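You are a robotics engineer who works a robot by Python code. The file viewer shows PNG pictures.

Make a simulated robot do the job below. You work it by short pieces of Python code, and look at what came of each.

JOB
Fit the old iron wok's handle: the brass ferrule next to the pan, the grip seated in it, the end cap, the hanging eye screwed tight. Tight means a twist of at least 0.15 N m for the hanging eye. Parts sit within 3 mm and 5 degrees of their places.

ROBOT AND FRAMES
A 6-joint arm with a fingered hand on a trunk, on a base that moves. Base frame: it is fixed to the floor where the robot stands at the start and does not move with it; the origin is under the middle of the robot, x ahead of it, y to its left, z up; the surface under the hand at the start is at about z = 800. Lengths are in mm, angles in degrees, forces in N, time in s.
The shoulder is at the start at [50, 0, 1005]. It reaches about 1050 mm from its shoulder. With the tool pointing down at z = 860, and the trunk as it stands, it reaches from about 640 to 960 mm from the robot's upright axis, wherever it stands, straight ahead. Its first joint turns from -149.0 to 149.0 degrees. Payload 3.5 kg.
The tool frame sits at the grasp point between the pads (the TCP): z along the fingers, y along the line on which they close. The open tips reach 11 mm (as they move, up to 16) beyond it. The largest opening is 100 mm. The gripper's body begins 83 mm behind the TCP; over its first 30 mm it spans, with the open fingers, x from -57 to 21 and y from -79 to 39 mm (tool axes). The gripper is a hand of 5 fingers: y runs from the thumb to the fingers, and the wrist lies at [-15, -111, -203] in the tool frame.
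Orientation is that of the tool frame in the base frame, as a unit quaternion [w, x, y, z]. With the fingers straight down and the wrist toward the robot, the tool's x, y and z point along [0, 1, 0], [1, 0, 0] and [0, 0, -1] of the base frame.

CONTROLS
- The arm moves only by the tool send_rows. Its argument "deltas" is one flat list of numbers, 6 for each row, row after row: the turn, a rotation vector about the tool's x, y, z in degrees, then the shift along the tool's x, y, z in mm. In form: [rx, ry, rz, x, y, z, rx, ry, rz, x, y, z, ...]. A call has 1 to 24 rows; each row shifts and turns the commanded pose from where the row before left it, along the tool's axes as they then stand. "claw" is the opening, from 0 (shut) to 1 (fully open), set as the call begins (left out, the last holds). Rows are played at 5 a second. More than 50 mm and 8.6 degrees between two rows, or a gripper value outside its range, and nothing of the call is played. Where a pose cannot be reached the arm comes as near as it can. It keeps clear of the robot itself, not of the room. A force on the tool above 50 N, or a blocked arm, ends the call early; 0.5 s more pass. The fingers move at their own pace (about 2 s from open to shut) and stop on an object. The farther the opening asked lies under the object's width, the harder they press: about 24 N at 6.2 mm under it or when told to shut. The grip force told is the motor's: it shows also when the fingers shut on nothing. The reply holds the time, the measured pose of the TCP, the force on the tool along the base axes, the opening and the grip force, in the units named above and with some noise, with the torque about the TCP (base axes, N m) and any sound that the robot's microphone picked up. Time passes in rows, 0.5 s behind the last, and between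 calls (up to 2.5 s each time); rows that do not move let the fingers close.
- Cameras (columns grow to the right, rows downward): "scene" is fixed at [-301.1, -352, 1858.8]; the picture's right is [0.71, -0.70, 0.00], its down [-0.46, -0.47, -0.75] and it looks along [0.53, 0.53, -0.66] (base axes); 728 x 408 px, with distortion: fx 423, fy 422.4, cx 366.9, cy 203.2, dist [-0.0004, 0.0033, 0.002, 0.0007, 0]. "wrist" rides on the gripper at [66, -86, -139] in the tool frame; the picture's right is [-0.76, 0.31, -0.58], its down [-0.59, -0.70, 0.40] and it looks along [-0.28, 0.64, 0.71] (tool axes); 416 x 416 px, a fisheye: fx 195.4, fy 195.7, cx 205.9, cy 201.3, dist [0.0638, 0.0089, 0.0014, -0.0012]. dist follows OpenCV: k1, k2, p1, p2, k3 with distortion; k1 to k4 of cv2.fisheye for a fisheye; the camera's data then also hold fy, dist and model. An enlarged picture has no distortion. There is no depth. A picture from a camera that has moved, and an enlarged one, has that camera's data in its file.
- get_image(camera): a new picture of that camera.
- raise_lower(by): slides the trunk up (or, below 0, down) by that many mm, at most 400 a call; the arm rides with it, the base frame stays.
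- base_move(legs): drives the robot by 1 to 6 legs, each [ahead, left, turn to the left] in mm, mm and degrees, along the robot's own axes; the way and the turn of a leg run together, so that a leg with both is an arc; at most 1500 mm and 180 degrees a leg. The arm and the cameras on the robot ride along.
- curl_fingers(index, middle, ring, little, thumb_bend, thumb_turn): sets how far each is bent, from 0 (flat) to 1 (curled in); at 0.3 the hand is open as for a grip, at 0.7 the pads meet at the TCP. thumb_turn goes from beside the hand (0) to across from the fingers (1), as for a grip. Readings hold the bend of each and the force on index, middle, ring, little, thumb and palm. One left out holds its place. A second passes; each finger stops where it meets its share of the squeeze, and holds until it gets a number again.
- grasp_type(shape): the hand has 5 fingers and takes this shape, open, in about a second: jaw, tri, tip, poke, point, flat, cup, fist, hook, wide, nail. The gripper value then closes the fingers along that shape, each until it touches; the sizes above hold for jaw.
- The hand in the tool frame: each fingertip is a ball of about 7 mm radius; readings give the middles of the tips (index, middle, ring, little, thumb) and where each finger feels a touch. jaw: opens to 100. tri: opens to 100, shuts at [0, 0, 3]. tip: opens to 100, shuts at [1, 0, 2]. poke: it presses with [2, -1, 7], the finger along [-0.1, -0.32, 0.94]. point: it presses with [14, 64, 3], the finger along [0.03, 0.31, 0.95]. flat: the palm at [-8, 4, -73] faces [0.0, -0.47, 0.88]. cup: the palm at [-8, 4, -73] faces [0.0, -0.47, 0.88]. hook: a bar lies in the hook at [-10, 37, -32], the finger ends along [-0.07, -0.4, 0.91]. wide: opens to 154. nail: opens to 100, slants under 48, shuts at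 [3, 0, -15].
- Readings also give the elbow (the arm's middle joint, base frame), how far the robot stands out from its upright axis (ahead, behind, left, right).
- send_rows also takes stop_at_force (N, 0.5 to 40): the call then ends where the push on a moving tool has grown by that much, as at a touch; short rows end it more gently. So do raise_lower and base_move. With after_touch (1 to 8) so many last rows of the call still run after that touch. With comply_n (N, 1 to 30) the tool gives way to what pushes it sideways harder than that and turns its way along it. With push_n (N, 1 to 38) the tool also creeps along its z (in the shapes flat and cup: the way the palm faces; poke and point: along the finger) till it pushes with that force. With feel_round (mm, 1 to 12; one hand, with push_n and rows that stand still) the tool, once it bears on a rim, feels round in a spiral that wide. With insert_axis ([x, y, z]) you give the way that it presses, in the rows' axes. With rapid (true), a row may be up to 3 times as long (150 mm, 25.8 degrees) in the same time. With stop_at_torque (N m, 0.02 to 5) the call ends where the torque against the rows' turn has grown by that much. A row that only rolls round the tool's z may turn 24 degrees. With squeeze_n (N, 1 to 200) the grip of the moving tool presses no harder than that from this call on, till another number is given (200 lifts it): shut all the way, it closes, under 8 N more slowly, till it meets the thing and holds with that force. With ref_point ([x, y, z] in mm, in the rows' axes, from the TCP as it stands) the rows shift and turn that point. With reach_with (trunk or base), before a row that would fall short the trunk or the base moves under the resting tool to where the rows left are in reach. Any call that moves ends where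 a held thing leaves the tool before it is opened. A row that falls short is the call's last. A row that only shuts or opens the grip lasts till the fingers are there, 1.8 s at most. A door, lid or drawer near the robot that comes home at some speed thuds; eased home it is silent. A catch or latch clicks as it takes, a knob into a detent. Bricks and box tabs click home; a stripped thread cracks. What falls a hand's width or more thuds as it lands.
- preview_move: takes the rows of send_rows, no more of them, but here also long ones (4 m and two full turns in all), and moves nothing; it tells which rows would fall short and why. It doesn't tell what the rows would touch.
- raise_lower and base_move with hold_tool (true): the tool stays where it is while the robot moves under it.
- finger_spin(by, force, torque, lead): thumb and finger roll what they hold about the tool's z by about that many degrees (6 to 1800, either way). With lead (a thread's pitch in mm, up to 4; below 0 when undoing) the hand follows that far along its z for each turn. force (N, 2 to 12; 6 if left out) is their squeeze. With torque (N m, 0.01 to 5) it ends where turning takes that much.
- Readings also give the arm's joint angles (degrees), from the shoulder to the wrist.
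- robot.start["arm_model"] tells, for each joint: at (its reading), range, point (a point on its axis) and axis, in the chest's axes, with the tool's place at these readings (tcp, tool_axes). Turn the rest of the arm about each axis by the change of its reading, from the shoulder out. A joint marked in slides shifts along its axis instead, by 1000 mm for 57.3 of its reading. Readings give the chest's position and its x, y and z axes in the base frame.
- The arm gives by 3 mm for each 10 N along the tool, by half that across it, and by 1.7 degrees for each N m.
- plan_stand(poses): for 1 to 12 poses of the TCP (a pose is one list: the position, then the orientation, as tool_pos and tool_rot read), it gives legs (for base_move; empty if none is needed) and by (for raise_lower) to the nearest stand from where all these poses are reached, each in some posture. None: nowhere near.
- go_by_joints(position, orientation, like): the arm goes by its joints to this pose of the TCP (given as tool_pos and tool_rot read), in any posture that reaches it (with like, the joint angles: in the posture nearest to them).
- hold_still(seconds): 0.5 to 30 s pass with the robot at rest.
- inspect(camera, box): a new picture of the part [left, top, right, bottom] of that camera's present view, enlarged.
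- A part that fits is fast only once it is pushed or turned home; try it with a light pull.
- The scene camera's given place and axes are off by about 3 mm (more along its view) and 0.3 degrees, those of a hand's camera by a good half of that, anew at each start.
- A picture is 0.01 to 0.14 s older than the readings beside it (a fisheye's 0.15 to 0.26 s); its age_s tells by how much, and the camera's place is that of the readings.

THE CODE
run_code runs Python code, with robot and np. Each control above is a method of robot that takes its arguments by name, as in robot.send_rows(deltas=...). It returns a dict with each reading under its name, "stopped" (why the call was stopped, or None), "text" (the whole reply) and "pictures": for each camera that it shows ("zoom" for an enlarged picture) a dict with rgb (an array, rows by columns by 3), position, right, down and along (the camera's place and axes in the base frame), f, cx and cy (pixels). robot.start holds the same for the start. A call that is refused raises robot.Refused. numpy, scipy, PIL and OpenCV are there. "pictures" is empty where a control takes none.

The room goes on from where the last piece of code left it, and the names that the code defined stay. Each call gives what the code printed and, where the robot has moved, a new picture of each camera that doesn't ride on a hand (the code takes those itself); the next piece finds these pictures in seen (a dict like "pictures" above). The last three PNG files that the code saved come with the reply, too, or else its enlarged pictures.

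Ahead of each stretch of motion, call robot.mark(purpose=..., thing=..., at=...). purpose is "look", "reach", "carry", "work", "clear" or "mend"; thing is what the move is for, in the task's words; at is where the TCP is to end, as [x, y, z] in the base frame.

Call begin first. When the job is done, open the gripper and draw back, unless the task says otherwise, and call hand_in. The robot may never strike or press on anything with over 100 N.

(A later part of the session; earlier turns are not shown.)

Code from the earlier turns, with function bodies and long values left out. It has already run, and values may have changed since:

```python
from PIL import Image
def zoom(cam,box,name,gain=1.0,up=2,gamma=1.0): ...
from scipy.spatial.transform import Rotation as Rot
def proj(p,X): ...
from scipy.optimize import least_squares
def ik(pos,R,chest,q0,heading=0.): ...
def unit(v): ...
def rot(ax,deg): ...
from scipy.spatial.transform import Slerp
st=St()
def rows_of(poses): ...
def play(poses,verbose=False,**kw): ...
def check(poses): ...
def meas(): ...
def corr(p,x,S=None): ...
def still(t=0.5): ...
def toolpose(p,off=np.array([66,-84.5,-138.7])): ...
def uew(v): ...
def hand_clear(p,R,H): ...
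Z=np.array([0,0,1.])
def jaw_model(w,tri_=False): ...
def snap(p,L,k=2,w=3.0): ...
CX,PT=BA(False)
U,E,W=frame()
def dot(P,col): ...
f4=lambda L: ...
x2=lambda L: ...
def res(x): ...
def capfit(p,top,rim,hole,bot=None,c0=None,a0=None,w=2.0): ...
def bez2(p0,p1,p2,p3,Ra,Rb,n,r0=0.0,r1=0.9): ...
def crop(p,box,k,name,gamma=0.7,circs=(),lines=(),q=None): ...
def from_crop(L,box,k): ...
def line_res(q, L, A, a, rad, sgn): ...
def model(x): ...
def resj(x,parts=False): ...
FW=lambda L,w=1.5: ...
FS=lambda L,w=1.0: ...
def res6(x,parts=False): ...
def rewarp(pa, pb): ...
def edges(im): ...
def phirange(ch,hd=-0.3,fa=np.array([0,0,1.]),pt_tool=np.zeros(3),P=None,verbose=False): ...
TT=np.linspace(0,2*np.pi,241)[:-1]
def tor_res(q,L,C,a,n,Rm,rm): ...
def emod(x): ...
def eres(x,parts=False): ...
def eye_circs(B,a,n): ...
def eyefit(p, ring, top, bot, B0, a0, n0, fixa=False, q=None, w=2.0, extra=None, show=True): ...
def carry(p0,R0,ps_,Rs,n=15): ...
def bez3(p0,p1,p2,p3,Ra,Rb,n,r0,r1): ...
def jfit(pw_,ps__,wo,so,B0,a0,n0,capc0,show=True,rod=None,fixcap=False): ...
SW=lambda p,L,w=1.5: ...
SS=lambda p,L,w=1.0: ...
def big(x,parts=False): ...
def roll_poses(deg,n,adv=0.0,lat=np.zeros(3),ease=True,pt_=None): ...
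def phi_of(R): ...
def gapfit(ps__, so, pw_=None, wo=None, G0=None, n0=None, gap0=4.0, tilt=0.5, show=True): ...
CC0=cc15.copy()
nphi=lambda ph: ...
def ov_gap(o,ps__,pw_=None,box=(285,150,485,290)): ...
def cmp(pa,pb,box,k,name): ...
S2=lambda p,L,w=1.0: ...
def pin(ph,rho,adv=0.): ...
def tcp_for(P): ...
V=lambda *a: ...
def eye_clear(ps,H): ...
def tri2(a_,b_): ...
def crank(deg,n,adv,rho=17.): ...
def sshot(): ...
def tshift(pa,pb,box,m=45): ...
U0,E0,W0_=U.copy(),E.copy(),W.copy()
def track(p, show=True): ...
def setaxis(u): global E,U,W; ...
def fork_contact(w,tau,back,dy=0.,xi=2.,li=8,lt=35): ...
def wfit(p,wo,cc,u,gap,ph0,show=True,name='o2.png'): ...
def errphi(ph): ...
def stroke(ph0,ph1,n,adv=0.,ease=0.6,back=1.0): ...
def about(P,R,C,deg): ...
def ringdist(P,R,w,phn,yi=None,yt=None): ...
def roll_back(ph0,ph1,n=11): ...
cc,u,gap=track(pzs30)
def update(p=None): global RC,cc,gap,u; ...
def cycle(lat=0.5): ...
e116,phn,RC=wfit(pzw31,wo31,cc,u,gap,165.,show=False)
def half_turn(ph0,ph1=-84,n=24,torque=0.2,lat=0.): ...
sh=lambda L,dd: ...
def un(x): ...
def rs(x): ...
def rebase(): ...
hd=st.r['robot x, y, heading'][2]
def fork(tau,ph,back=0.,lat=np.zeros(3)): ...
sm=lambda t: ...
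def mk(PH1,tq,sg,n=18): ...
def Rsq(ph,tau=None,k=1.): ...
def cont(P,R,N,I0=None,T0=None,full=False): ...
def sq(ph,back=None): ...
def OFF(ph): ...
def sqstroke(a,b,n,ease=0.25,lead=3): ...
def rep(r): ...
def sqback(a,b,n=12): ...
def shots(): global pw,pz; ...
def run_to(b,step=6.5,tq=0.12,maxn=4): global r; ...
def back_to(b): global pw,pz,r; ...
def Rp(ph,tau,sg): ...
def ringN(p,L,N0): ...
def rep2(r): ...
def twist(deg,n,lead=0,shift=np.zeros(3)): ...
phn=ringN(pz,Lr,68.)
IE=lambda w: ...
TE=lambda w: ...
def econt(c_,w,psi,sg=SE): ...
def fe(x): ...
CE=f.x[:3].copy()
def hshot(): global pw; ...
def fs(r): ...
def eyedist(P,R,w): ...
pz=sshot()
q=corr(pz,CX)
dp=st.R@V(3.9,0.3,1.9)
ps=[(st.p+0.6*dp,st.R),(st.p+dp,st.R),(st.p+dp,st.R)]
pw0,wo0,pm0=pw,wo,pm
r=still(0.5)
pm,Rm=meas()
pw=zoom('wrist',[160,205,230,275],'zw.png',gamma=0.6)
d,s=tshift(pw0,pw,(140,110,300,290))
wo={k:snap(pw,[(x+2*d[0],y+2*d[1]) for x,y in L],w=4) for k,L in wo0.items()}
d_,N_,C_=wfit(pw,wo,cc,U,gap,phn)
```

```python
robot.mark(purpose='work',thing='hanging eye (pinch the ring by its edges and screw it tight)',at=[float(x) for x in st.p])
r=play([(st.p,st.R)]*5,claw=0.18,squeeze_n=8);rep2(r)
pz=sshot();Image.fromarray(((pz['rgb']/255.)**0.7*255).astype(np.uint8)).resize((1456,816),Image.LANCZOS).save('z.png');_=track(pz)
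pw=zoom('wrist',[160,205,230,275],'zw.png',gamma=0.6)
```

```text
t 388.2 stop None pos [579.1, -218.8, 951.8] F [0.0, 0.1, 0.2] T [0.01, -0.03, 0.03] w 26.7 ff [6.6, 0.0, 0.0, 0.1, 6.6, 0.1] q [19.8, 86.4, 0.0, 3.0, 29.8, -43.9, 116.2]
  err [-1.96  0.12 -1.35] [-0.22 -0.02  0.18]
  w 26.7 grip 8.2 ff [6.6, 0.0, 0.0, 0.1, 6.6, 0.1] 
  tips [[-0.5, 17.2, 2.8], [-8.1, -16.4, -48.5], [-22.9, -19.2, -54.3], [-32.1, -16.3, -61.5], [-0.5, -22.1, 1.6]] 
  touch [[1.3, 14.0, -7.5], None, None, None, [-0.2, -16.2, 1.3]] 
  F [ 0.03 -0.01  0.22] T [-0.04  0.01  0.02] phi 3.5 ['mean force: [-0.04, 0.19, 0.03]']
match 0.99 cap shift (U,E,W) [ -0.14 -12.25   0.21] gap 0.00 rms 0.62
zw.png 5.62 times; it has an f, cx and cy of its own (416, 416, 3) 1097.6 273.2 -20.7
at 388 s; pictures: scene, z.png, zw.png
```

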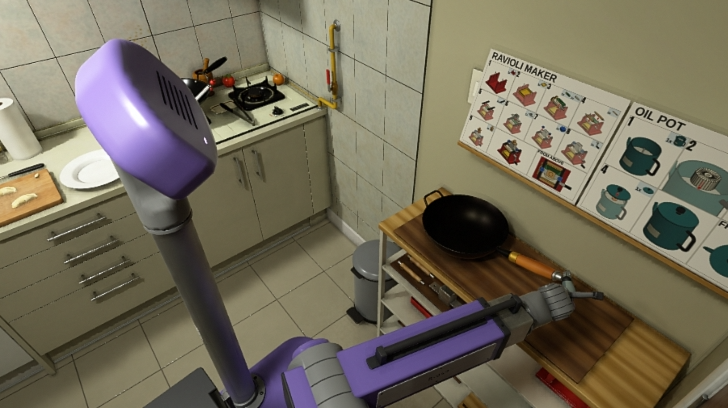

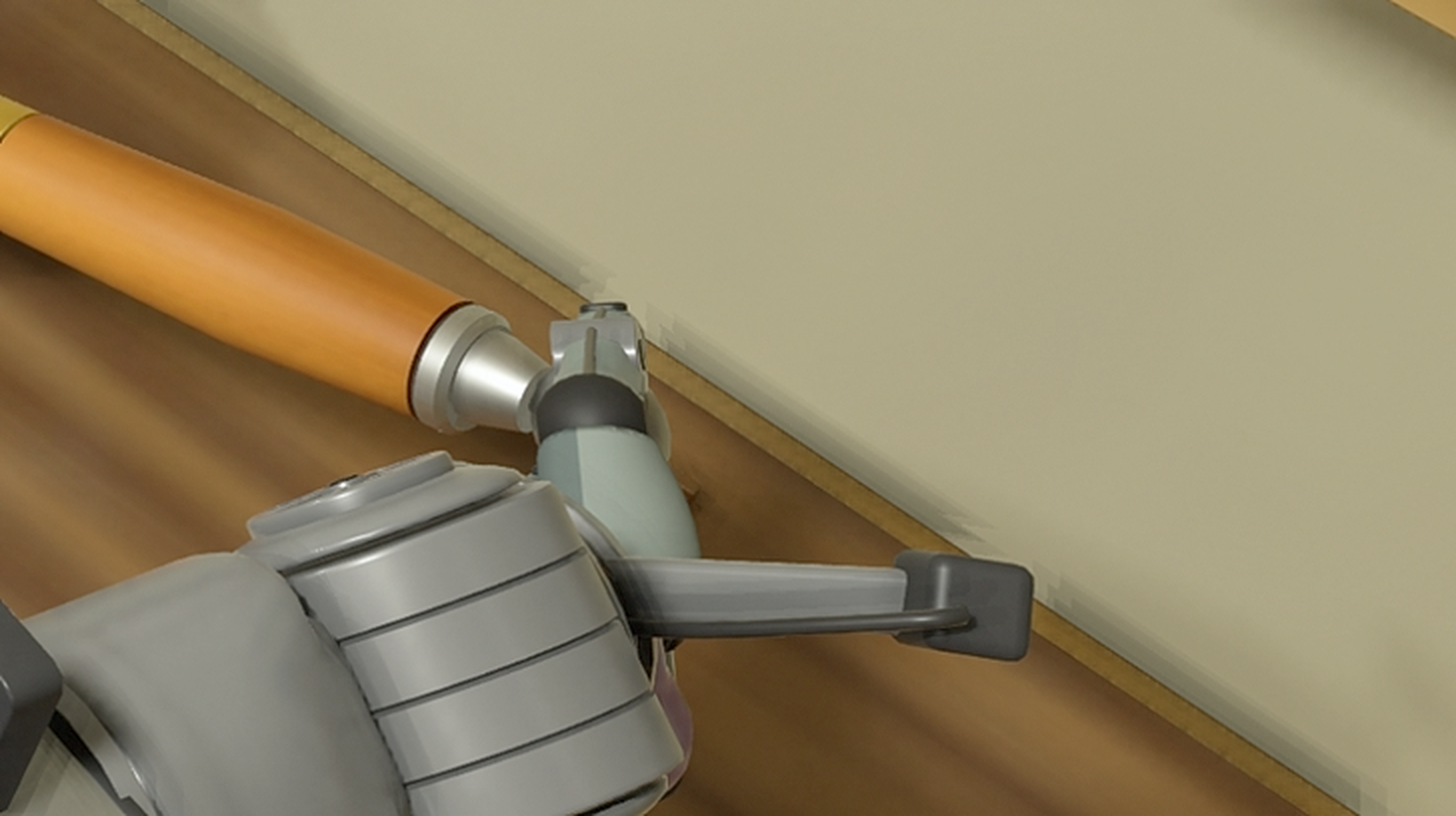

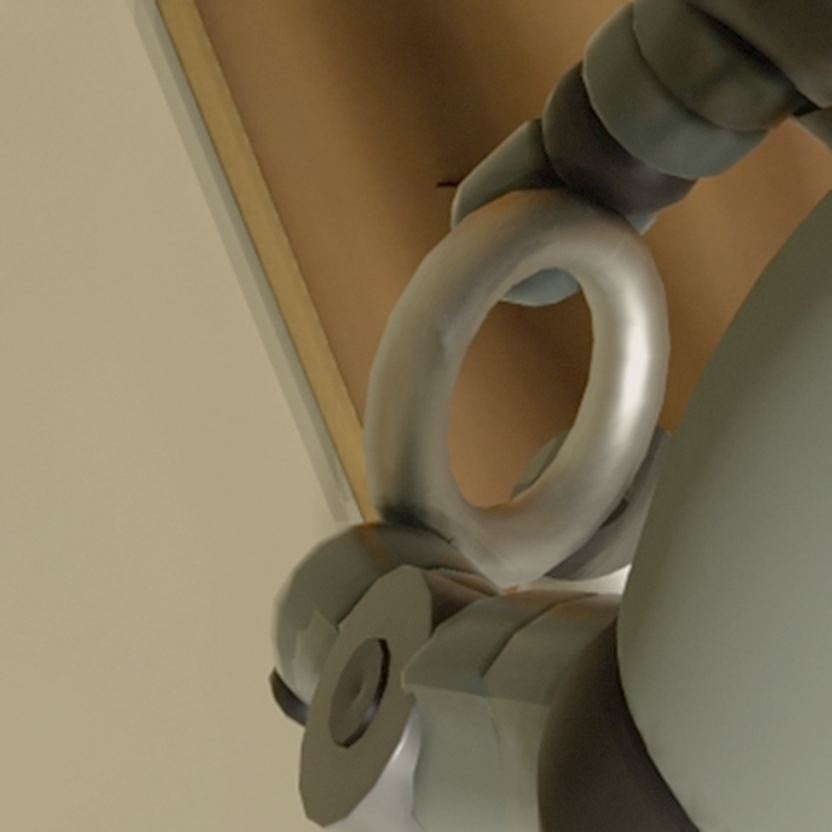

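```python
CR=V(0.3,-1,-2.3)
def tshots():
    global pz,pw
    pz=sshot();Image.fromarray(((pz['rgb']/255.)**0.7*255).astype(np.uint8)).resize((1456,816),Image.LANCZOS).save('z.png');_=track(pz)
    pw=zoom('wrist',[160,205,230,275],'zw.png',gamma=0.6)
ps=twist(9,6,lead=2)
r=play(ps,claw=0.18,squeeze_n=18,stop_at_torque=0.2);rep2(r)
tshots()
```

```text
time: 389.6
tool_pos: [579.7, -219.1, 952.2]
tool_rot: [-0.482, 0.671, -0.331, 0.456]
wrist_force: [-1.3, -0.4, 1.5]
torque: [0.03, 0.02, 0.04]
grip_width: 16.0
finger_force: 0.1
shape: tip
bend: [0.61, 0.9, 0.95, 0.98, 0.63, 1.0]
finger forces: [0.0, 1.6, 0.0, 0.0, 1.1, 0.0]
fingertips: [[-0.1, 16.4, 3.8], [-8.1, -11.2, -29.8], [-23.6, -17.5, -44.5], [-32.3, -16.3, -52.2], [0.5, -17.0, 3.4]]
touch: [-, [-9.1, 9.1, -23.6], -, -, [-4.1, -15.4, -5.0]]
joint angles: [19.6, 86.9, 0.0, 3.1, 27.9, -45.4, 118.3]
elbow: [291.5, -207.9, 1083.6]
joints allow a turn about the tool's z of: [100.0, -50.0]
trunk travel left (down, up): [-602.0, 108.0]
robot x, y, heading: [-163.3, -59.0, -0.2]
stands out: [762.0, 341.0, 310.0, 310.0]
chest position: [-165.0, -60.5, 1106.5]
chest axes: [[1.0, -0.0033, -0.0005], [0.0033, 1.0, -0.0002], [0.0005, 0.0002, 1.0]]
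stopped in row 5: the held thing left the tool; the commanded pose is now the measured one
  err [-1.19 -0.11 -0.67] [-1.21 -7.03  2.52]
  w 16.0 grip 0.1 ff [0.0, 1.6, 0.0, 0.0, 1.1, 0.0] 
  tips [[-0.1, 16.4, 3.8], [-8.1, -11.2, -29.8], [-23.6, -17.5, -44.5], [-32.3, -16.3, -52.2], [0.5, -17.0, 3.4]] 
  touch [None, [-9.1, 9.1, -23.6], None, None, [-4.1, -15.4, -5.0]] 
  F [-0.99 -1.24  1.25] T [0.01 0.03 0.04] phi 2.0 ['stopped in row 5: the held thing left the tool; the commanded pose is now the measured one']
match 0.98 cap shift (U,E,W) [  2.49 -23.69   1.06] gap 0.10 rms 0.63
zw.png 5.62 times; it has an f, cx and cy of its own (416, 416, 3) 1097.6 273.2 -20.7
at 390 s; pictures: scene, z.png, zw.png
```

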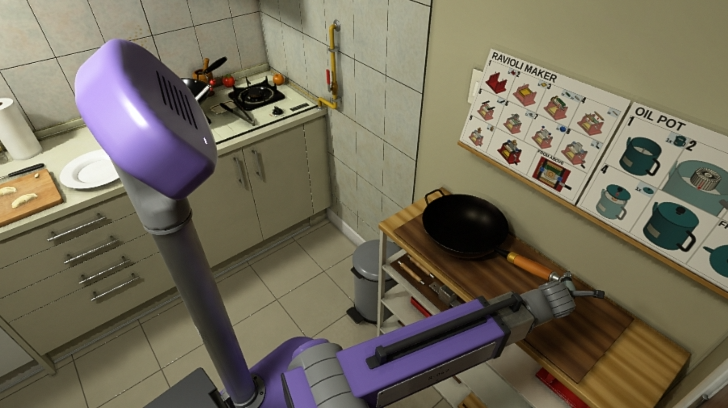

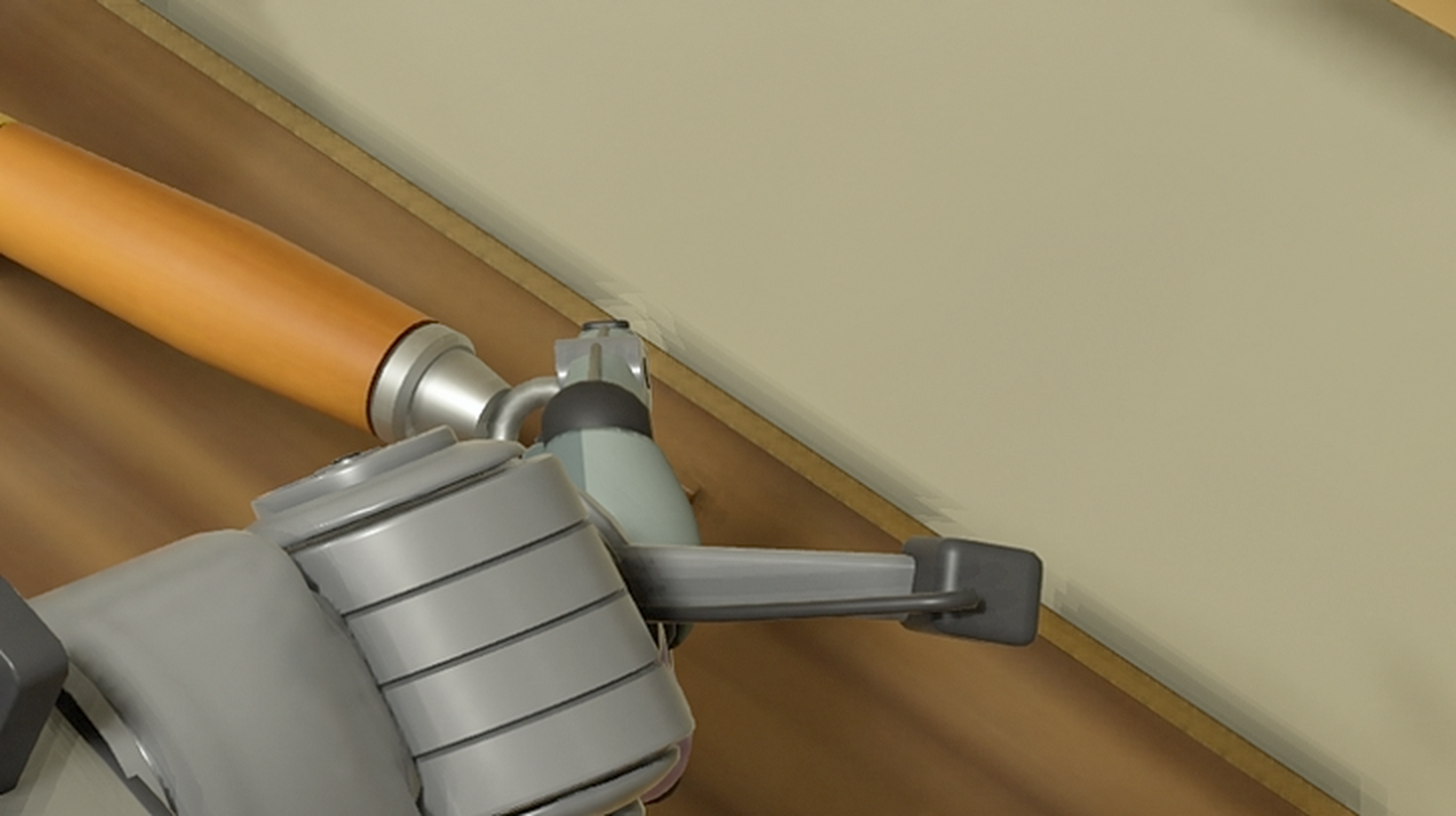

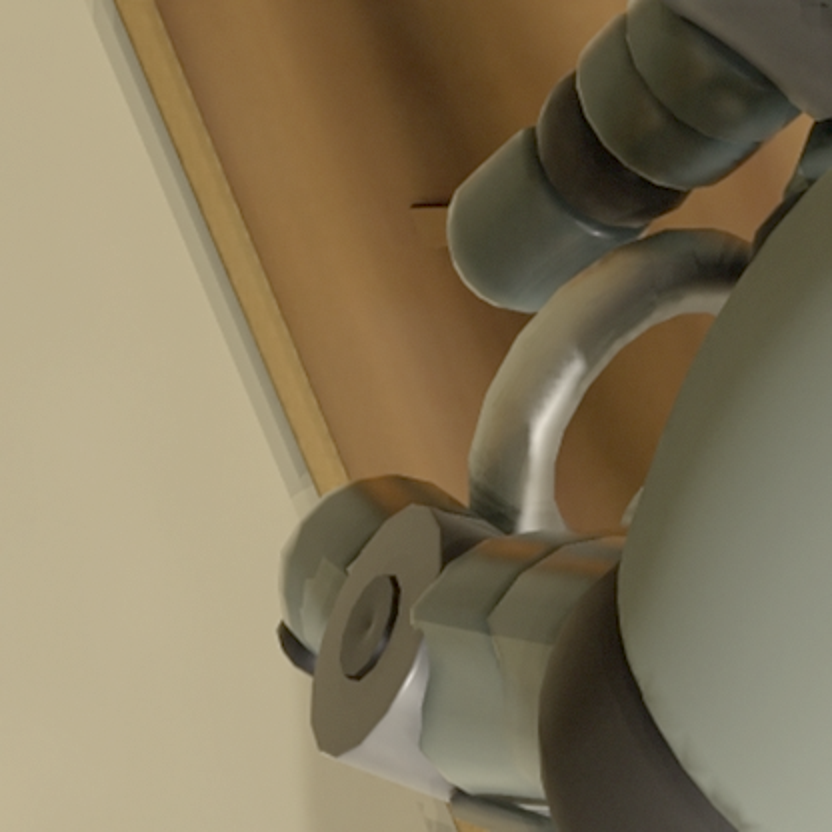

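```python
phn0=phn;_=update(pz)
wo={'ring':snap(pw,[(700,229),(660,232),(610,253),(560,290),(520,335),(490,385),(472,440),(470,490),(715,315),(680,316),(640,333),(600,373),(568,425),(555,480),(562,520)],w=2.5)}
d_,N_,C_=wfit(pw,wo,cc,U,gap,60.,show=False)
q=dict(corr(pw,CX));pt,Rt=toolpose(pw);q['position']=q['position']+(st.p+d_-pt)
crop(pw,(130,60,416,346),3,'o2.png',0.6,eye_circs(RC+29*U,-U,nphi(N_)),q=q)
crop(pz,(170,140,330,260),6,'o1.png',0.7,eye_circs(RC+29*U,-U,nphi(N_)))
pm,Rm=meas();print('ring in tool by reading',(Rm.T@(RC-pm)).round(2))
```

```text
match 0.98 cap shift (U,E,W) [  2.49 -23.69   1.06] gap 0.10 rms 0.63
rms 0.83 ring normal phi 61.4 real-cmd [ 1.5  -3.93  1.62] ring centre in tool [-7.58 -0.81 -9.11]
ring in tool by reading [-10.8   -2.64 -11.68]
at 390 s; pictures: o2.png, o1.png
```

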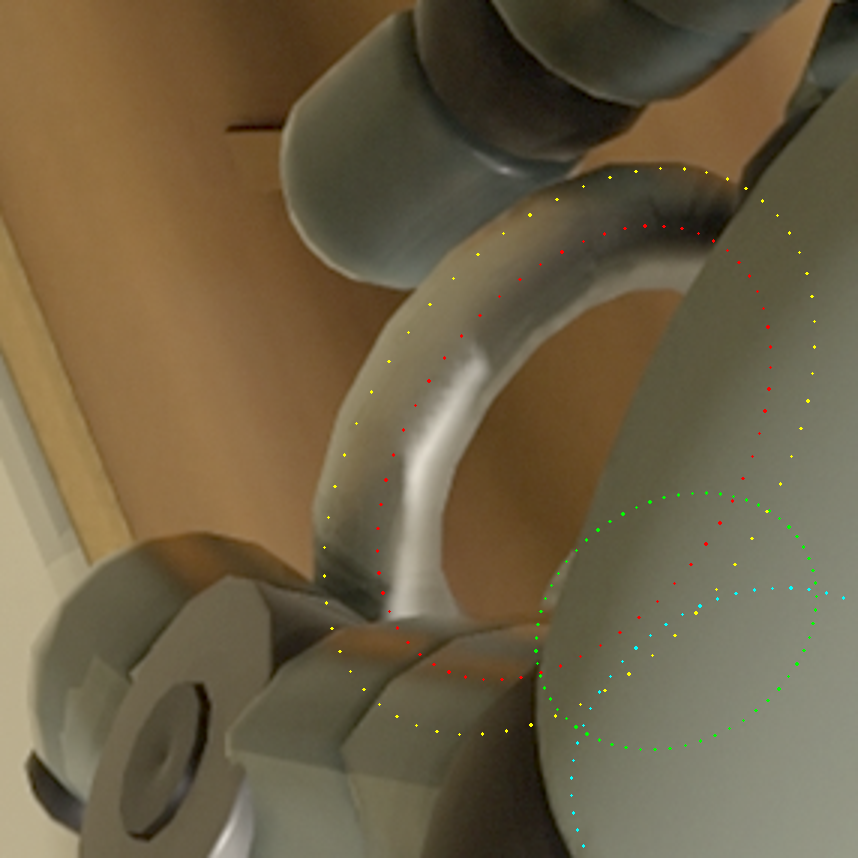

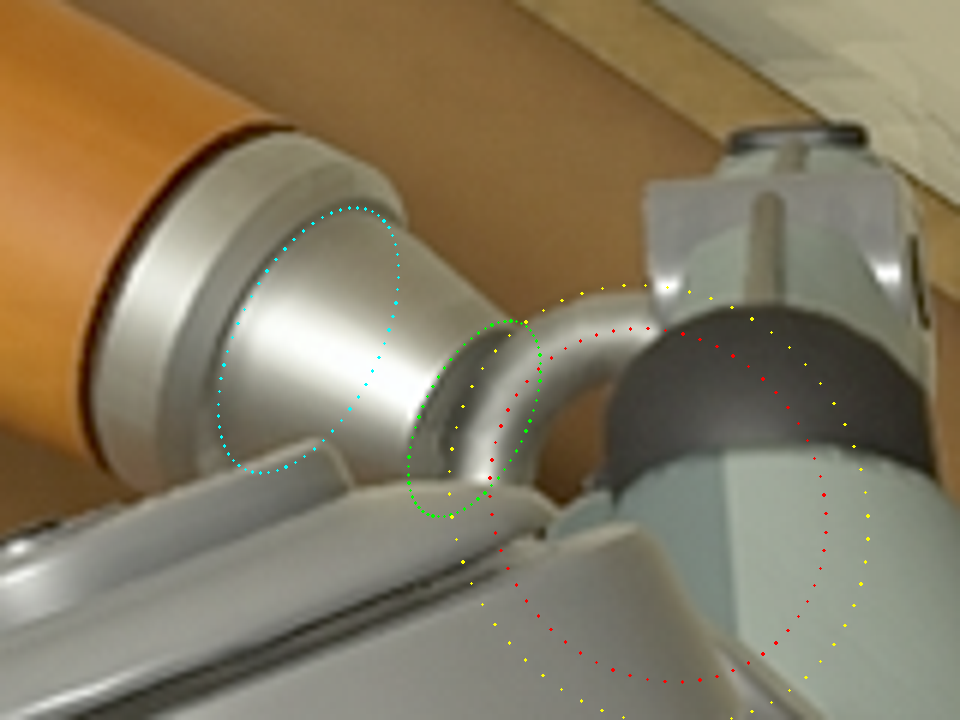

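```python
phn=63.
CG=V(0,-0.8,2.3);GN=lambda:RC+20*U
q0=np.array(st.r['joint angles']);ch0=np.array(st.r['chest position'])
for sg in (55,62,70):
    q=q0.copy();out=[]
    for ph in (30,20,10,0,-20,-40,-55,-65):
        R=Rp(ph,0,sg);P=GN()-R@CG;q,e=ik(P,R,ch0,q,hd);H=hand_clear(P,R,jaw_model(30,True));m=np.min([H[k] for k in H],0)
        out.append('%d: J4 %.1f J6 %.0f led %.0f mat %.0f'%(ph,q[3],q[5],m[4],m[2]))
    print(sg,' | '.join(out))
```

```text
55 30: J4 2.1 J6 -36 led 154 mat 59 | 20: J4 1.8 J6 -37 led 151 mat 70 | 10: J4 2.0 J6 -42 led 144 mat 83 | 0: J4 2.7 J6 -51 led 138 mat 89 | -20: J4 5.3 J6 -70 led 115 mat 101 | -40: J4 9.0 J6 -90 led 73 mat 111 | -55: J4 12.1 J6 -103 led 41 mat 114 | -65: J4 14.1 J6 -112 led 8 mat 117
62 30: J4 1.5 J6 -29 led 154 mat 56 | 20: J4 1.1 J6 -29 led 151 mat 67 | 10: J4 1.2 J6 -35 led 146 mat 80 | 0: J4 1.9 J6 -44 led 139 mat 88 | -20: J4 4.6 J6 -66 led 117 mat 100 | -40: J4 8.4 J6 -87 led 85 mat 111 | -55: J4 11.6 J6 -101 led 49 mat 115 | -65: J4 13.8 J6 -110 led 12 mat 118
70 30: J4 1.0 J6 -22 led 154 mat 52 | 20: J4 0.5 J6 -19 led 151 mat 63 | 10: J4 0.6 J6 -27 led 147 mat 76 | 0: J4 1.2 J6 -38 led 140 mat 87 | -20: J4 3.9 J6 -62 led 120 mat 99 | -40: J4 7.9 J6 -85 led 96 mat 111 | -55: J4 11.3 J6 -100 led 53 mat 115 | -65: J4 13.5 J6 -109 led 13 mat 118
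at 390 s; pictures: none, as the robot has not moved
```

```python
OE=1.5*U-0.7*E+1.4*W
rebase();g0=st.R.T@(GN()-OE-st.p);print(g0)
RG=Rp(24,0,62);sl=Slerp([0,1],Rot.from_matrix([st.R,RG]));n=10
ps=[(st.p.copy(),st.R.copy())]
for s in np.arange(1,n+1)/n:
    R=sl(sm((s-0.2)/0.8)).as_matrix()
    g_=g0+(CG-g0)*np.array([sm((s-0.1)/0.8),sm(s),sm(s/0.35)])+V(0,0,3.)*np.sin(np.pi*min(1,s))
    ps.append((GN()-OE-R@g_,R))
def eyed(P,R,w):
    n_=nphi(phn);t_=np.cross(U,n_);Cr=RC+13*(np.outer(np.cos(TT),U)+np.outer(np.sin(TT),t_))
    S={'i':[(IE(w)+s*V(0,0.17,-0.98),6) for s in np.arange(0,30,3)],'t':[(TE(w)+s*V(0,-0.57,-0.82),6.5 if s<10 else 9) for s in np.arange(0,20,3)],'m':[(V(-8,-11,-32),6),(V(-9,9,-30),6.5),(V(-10,28,-30),9),(V(-26,3,-34),7)]}
    B=[(RC+k*U,rr) for k,rr in ((17,8.3),(22,9.3),(27,10.3),(38,15),(50,17),(65,18))]
    return [float(round(min(min(np.linalg.norm(Cr-(P+OE+R@c_),axis=1).min()-r_-3.2,min(np.linalg.norm(P+OE+R@c_-b)-r_-rb for b,rb in B)) for c_,r_ in v),1)) for v in S.values()]
for i,(P,R) in enumerate(ps): print(i,round(phi_of(R)),eyed(P,R,min(40,16+8*i)))
check(ps);tx=robot.preview_move(deltas=rows_of(ps))['text'].split('\n')[0];print(tx)
```

```text
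[-26.47  -1.29  -1.81]
0 3 [3.0, -1.0, 0.7]
1 3 [6.1, 2.2, 2.4]
2 3 [8.8, 3.7, 5.1]
3 4 [11.2, 6.3, 7.8]
4 6 [10.3, 6.5, 9.5]
5 9 [10.2, 7.9, 11.2]
6 13 [10.9, 10.1, 13.0]
7 17 [12.1, 12.1, 14.7]
8 21 [12.3, 11.6, 15.8]
9 23 [12.0, 11.2, 15.8]
10 24 [11.7, 11.0, 15.1]
11 rows; qmin [ 19.56  77.06   0.     1.15  27.73 -45.36  73.65] qmax [ 20.25  86.85   0.     3.06  68.55 -28.35 118.32] ok True
every row is in reach
at 390 s; pictures: scene
```

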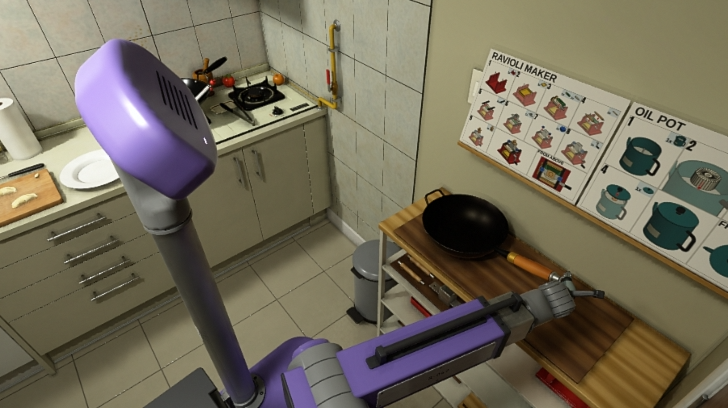

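```python
robot.mark(purpose='mend',thing='hanging eye (the ring slid out of the pinch; grip the eye by its nut instead)',at=[float(x) for x in ps[-1][0]])
r=play(ps,claw=0.36);fs(r)
r=still(0.5);pm,Rm=meas();print('nut in tool by reading',(Rm.T@(GN()-OE-pm)).round(2),'want',CG)
tshots()
```

```text
t 397.3 stop None pos [566.8, -197.2, 944.4] F [-0.5, 0.4, 0.1] T [0.06, 0.03, 0.02] w 30.4 ff [0.1, 0.0, 0.0, 0.0, 0.0, 0.1] q [20.2, 77.2, 0.0, 1.2, 68.6, -28.2, 73.8]
  err [ 0.2  -0.04 -0.34] [ 0.2  -0.12 -0.25]
tip w 30.4 grip 0.1 [0.53, 0.91, 0.94, 0.96, 0.56, 1.0] [[0.7, 24.4, 3.8], [-9.9, -11.6, -31.6], [0.6, -26.3, 3.2]] d 50.7 39.2
nut in tool by reading [ 0.14 -1.15  2.17] want [ 0.  -0.8  2.3]
match 0.82 cap shift (U,E,W) [  2.56 -21.22   1.09] gap 0.40 rms 0.82
zw.png 5.62 times; it has an f, cx and cy of its own (416, 416, 3) 1097.6 273.2 -20.7
at 398 s; pictures: scene, z.png, zw.png
```

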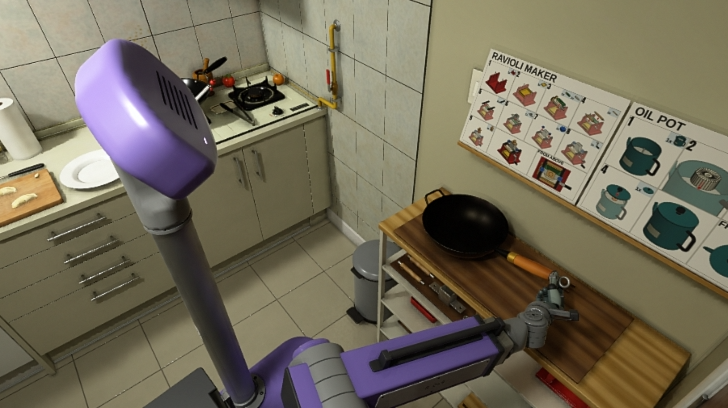

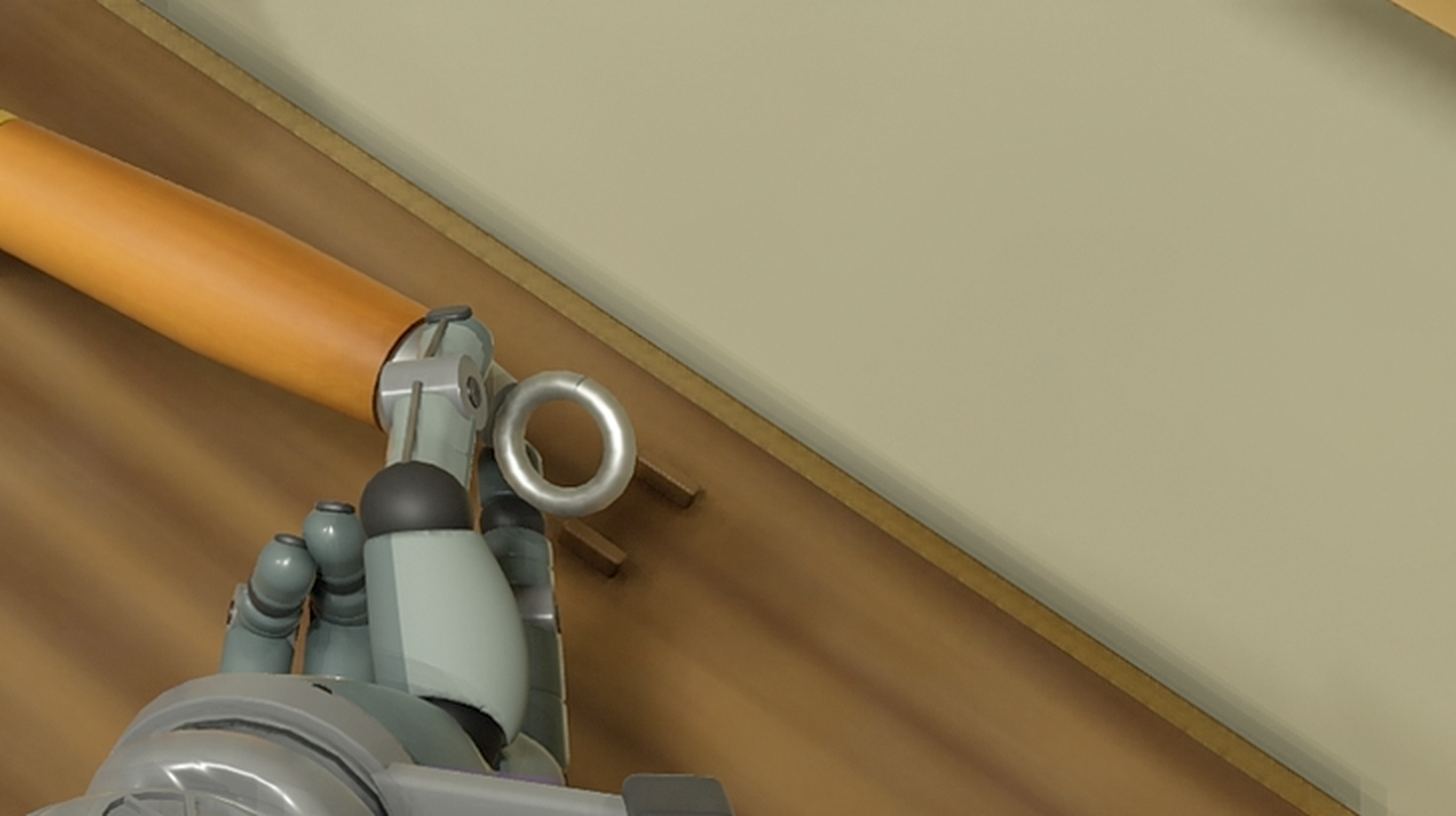

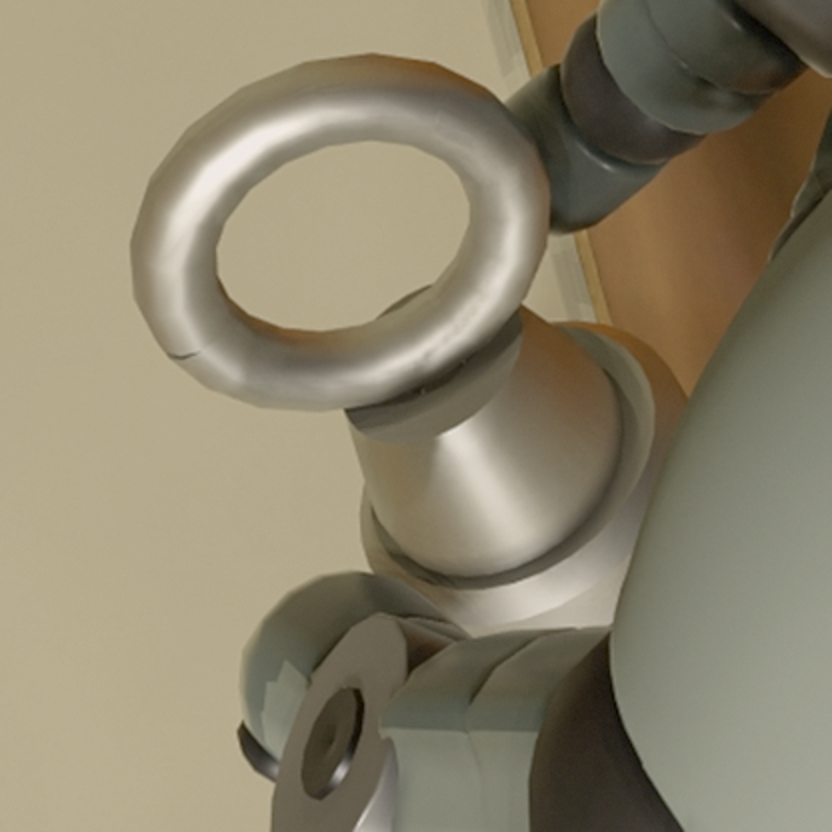

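```python
Lr=[(560,371),(525,382),(503,405),(494,440),(503,478),(528,504),(570,516),(605,506),(628,480),(636,445),(626,408),(603,382),(565,400),(540,408),(526,440),(535,470),(565,487),(592,477),(604,450),(596,418)]
def ringfit(p,L,N0):
    q=corr(p,CX);L=snap(p,L,w=1.5)
    f=least_squares(lambda x:tor_res(q,L,RC+x[1]*unit(U*V(1,1,0))+x[2]*E,-U,nphi(x[0]),13,3.2),[N0,0.1,0.1],loss='soft_l1',f_scale=0.5,jac='3-point',diff_step=1e-2)
    print('ring normal %.1f'%f.x[0],'shift',f.x[1:].round(2),'rms %.2f'%np.sqrt(np.mean(f.fun**2)));return f.x[0],f.x[1]*unit(U*V(1,1,0))+f.x[2]*E
Ns,dR=ringfit(pz,Lr,63.)
RC=RC+dR;cc=cc+dR;setaxis(rot(Z,np.degrees(((cc-CC0)@E0)/330.))@U0)
wo={'ring':snap(pw,[(370,54),(310,61),(250,84),(190,125),(150,180),(131,250),(140,312),(175,360),(230,397),(290,409),(430,64),(485,88),(370,140),(310,150),(255,185),(225,225),(219,280),(245,315),(300,329),(420,149),(460,176),(469,215),(548,230),(530,285)],w=2.5),
    'top':snap(pw,[(360,430),(400,444),(445,431),(490,399),(517,355)],w=2.5),
    'bot':snap(pw,[(378,520),(410,558),(460,578),(520,566),(570,535),(605,490),(621,430),(612,385)],w=2.5)}
d_,N_,C_=wfit(pw,wo,cc,U,0.0,63.)
pt,Rt=toolpose(pw);print('nut in tool: wrist',(Rt.T@(C_+20*U-(st.p+d_))).round(2),'reading',(Rm.T@(GN()-OE-pm)).round(2),'U in tool',Rt.T@U)
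```

```text
ring normal 61.4 shift [0.14 2.  ] rms 0.79
rms 1.06 ring normal phi 61.2 real-cmd [ 1.67 -2.38  1.03] ring centre in tool [19.35  0.35 -3.71]
nut in tool: wrist [1.6  0.33 5.51] reading [ 0.84 -0.42  3.76] U in tool [-0.89 -0.    0.46]
at 398 s; pictures: o2.png
```

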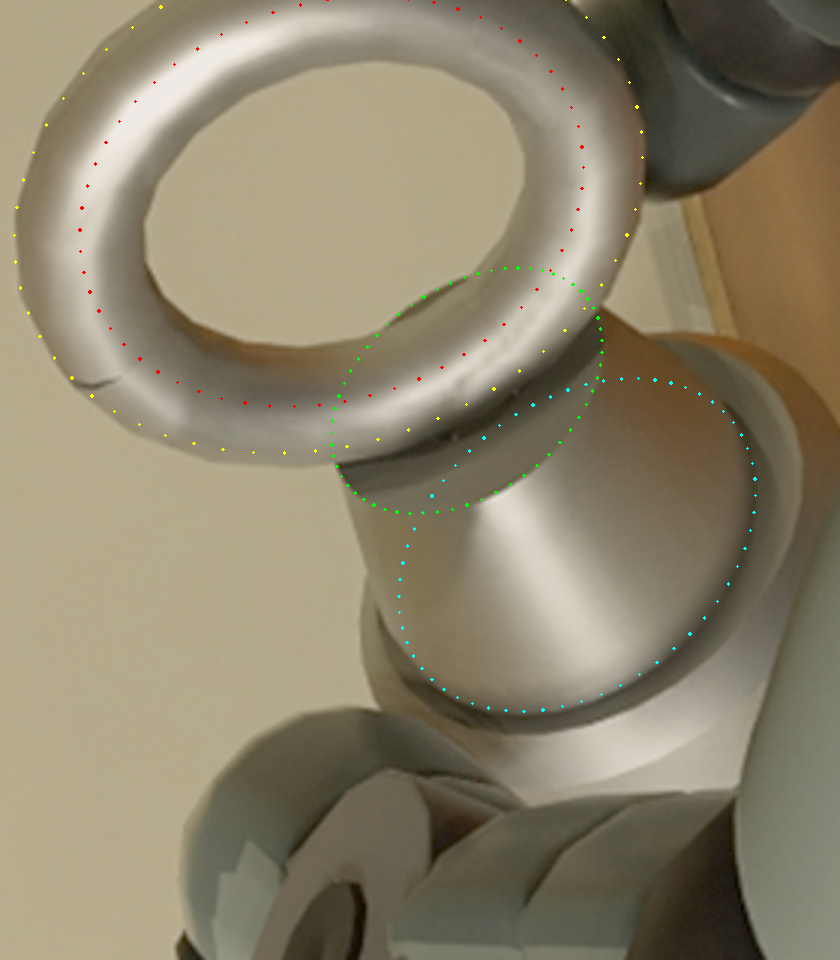

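```python
phn=61.3
dp=st.R@V(0.9,0.7,1.8)
robot.mark(purpose='work',thing='hanging eye (pinch its nut and screw it tight)',at=[float(x) for x in st.p+dp])
r=play([(st.p+dp,st.R)]*7,claw=0.10,squeeze_n=6);rep2(r)
tshots()
```

```text
t 399.6 stop None pos [569.6, -197.2, 946.5] F [-0.4, -0.3, 1.3] T [0.03, 0.04, -0.02] w 13.6 ff [2.0, 0.0, 0.0, 0.1, 2.6, 0.0] q [20.1, 77.3, 0.0, 1.4, 68.3, -28.1, 74.2]
  err [0.88 0.21 1.6 ] [ 0.16  0.01 -0.16]
  w 13.6 grip 3.3 ff [2.0, 0.0, 0.0, 0.1, 2.6, 0.0] 
  tips [[1.0, 14.6, 2.9], [-9.2, -14.2, -40.2], [-23.4, -19.0, -47.3], [-31.9, -17.1, -56.3], [-0.4, -16.9, 2.4]] 
  touch [[-0.2, 8.7, 3.2], None, None, None, [-0.5, -10.2, 3.4]] 
  F [-0.74 -0.35  1.13] T [ 0.05  0.02 -0.01] phi 23.8 ['mean force: [0.12, -0.06, 0.74]']
match 0.91 cap shift (U,E,W) [  2.27 -20.75   0.99] gap 3.95 rms 0.46
zw.png 5.62 times; it has an f, cx and cy of its own (416, 416, 3) 1097.6 273.2 -20.7
at 400 s; pictures: scene, z.png, zw.png
```

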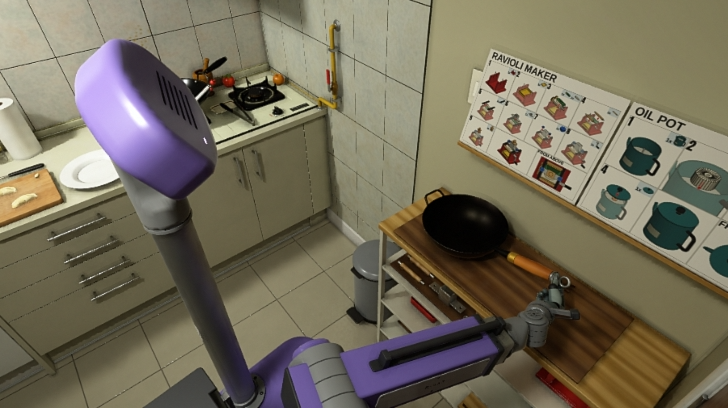

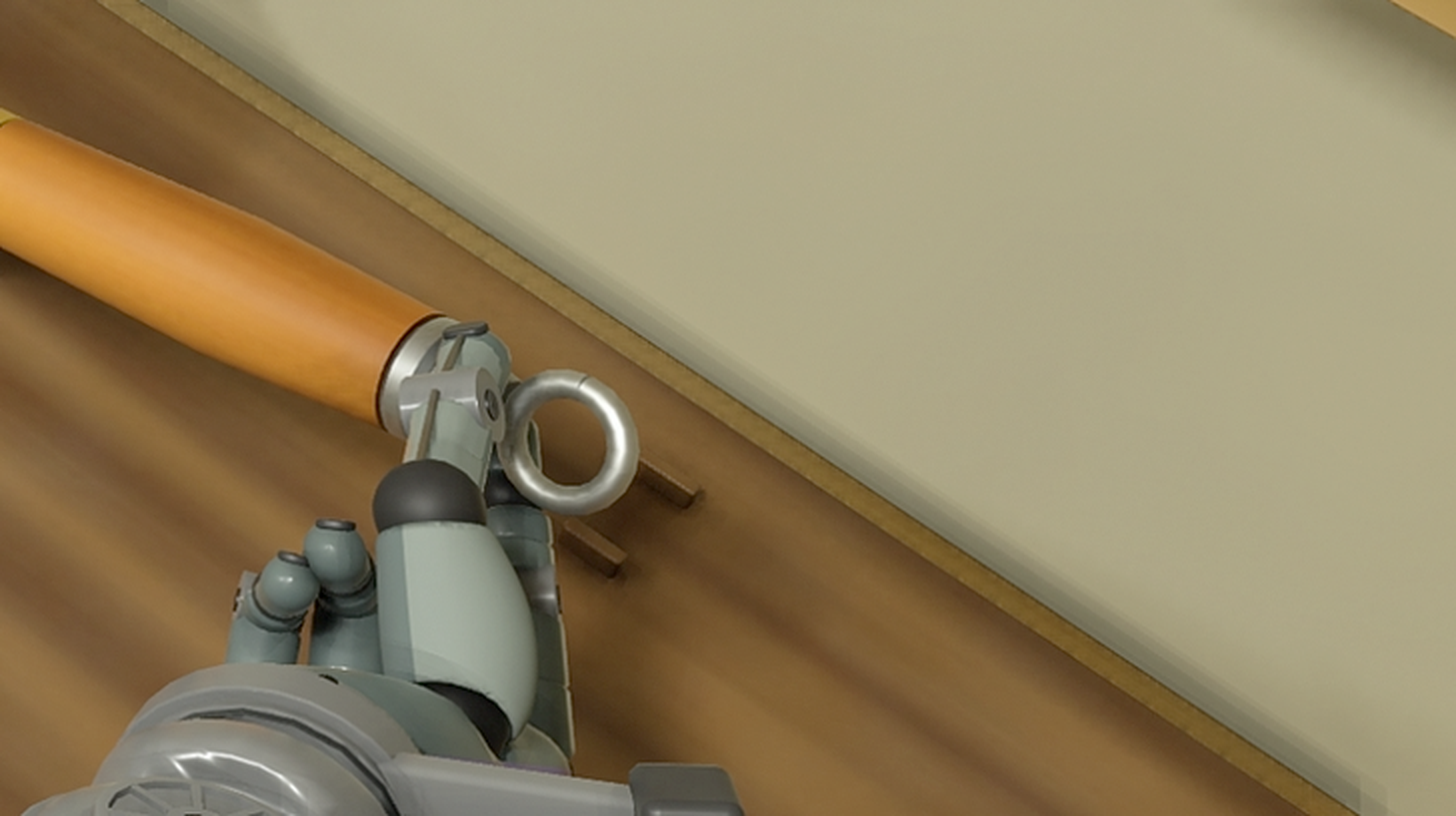

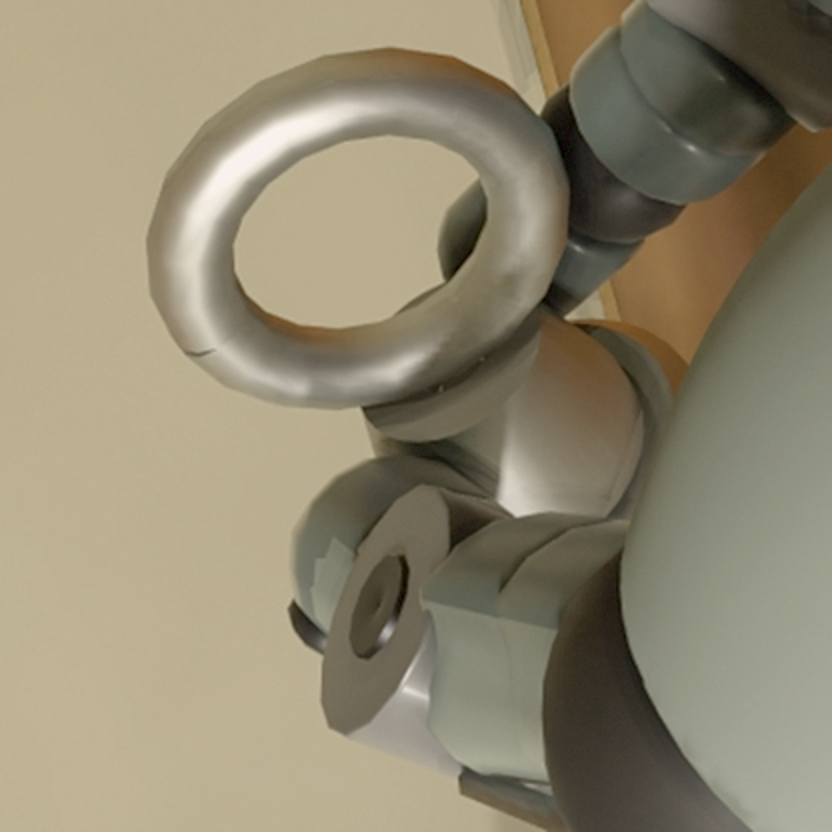

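```python
r=play([(st.p,st.R)]*4,claw=0.08,squeeze_n=15);rep2(r)
tshots()
```

```text
t 400.9 stop None pos [569.6, -197.2, 946.7] F [-0.3, 0.4, 2.2] T [0.01, 0.02, 0.01] w 19.4 ff [9.4, 0.1, 0.1, 0.0, 10.3, 0.0] q [20.1, 77.3, 0.0, 1.4, 68.4, -28.1, 74.2]
  err [0.88 0.21 1.8 ] [ 0.16  0.01 -0.16]
  w 19.4 grip 13.0 ff [9.4, 0.1, 0.1, 0.0, 10.3, 0.0] 
  tips [[1.8, 12.0, 2.5], [-8.3, -16.5, -49.4], [-22.5, -19.4, -54.2], [-32.1, -16.8, -62.2], [1.7, -15.2, 2.6]] 
  touch [[0.1, 8.0, 2.8], None, None, None, [0.6, -10.3, 3.2]] 
  F [-0.35 -0.36  2.2 ] T [0.02 0.01 0.02] phi 23.8 ['mean force: [-0.04, -0.4, 1.37]']
match 0.92 cap shift (U,E,W) [  2.25 -20.71   0.99] gap 4.45 rms 0.47
zw.png 5.62 times; it has an f, cx and cy of its own (416, 416, 3) 1097.6 273.2 -20.7
at 401 s; pictures: scene, z.png, zw.png
```

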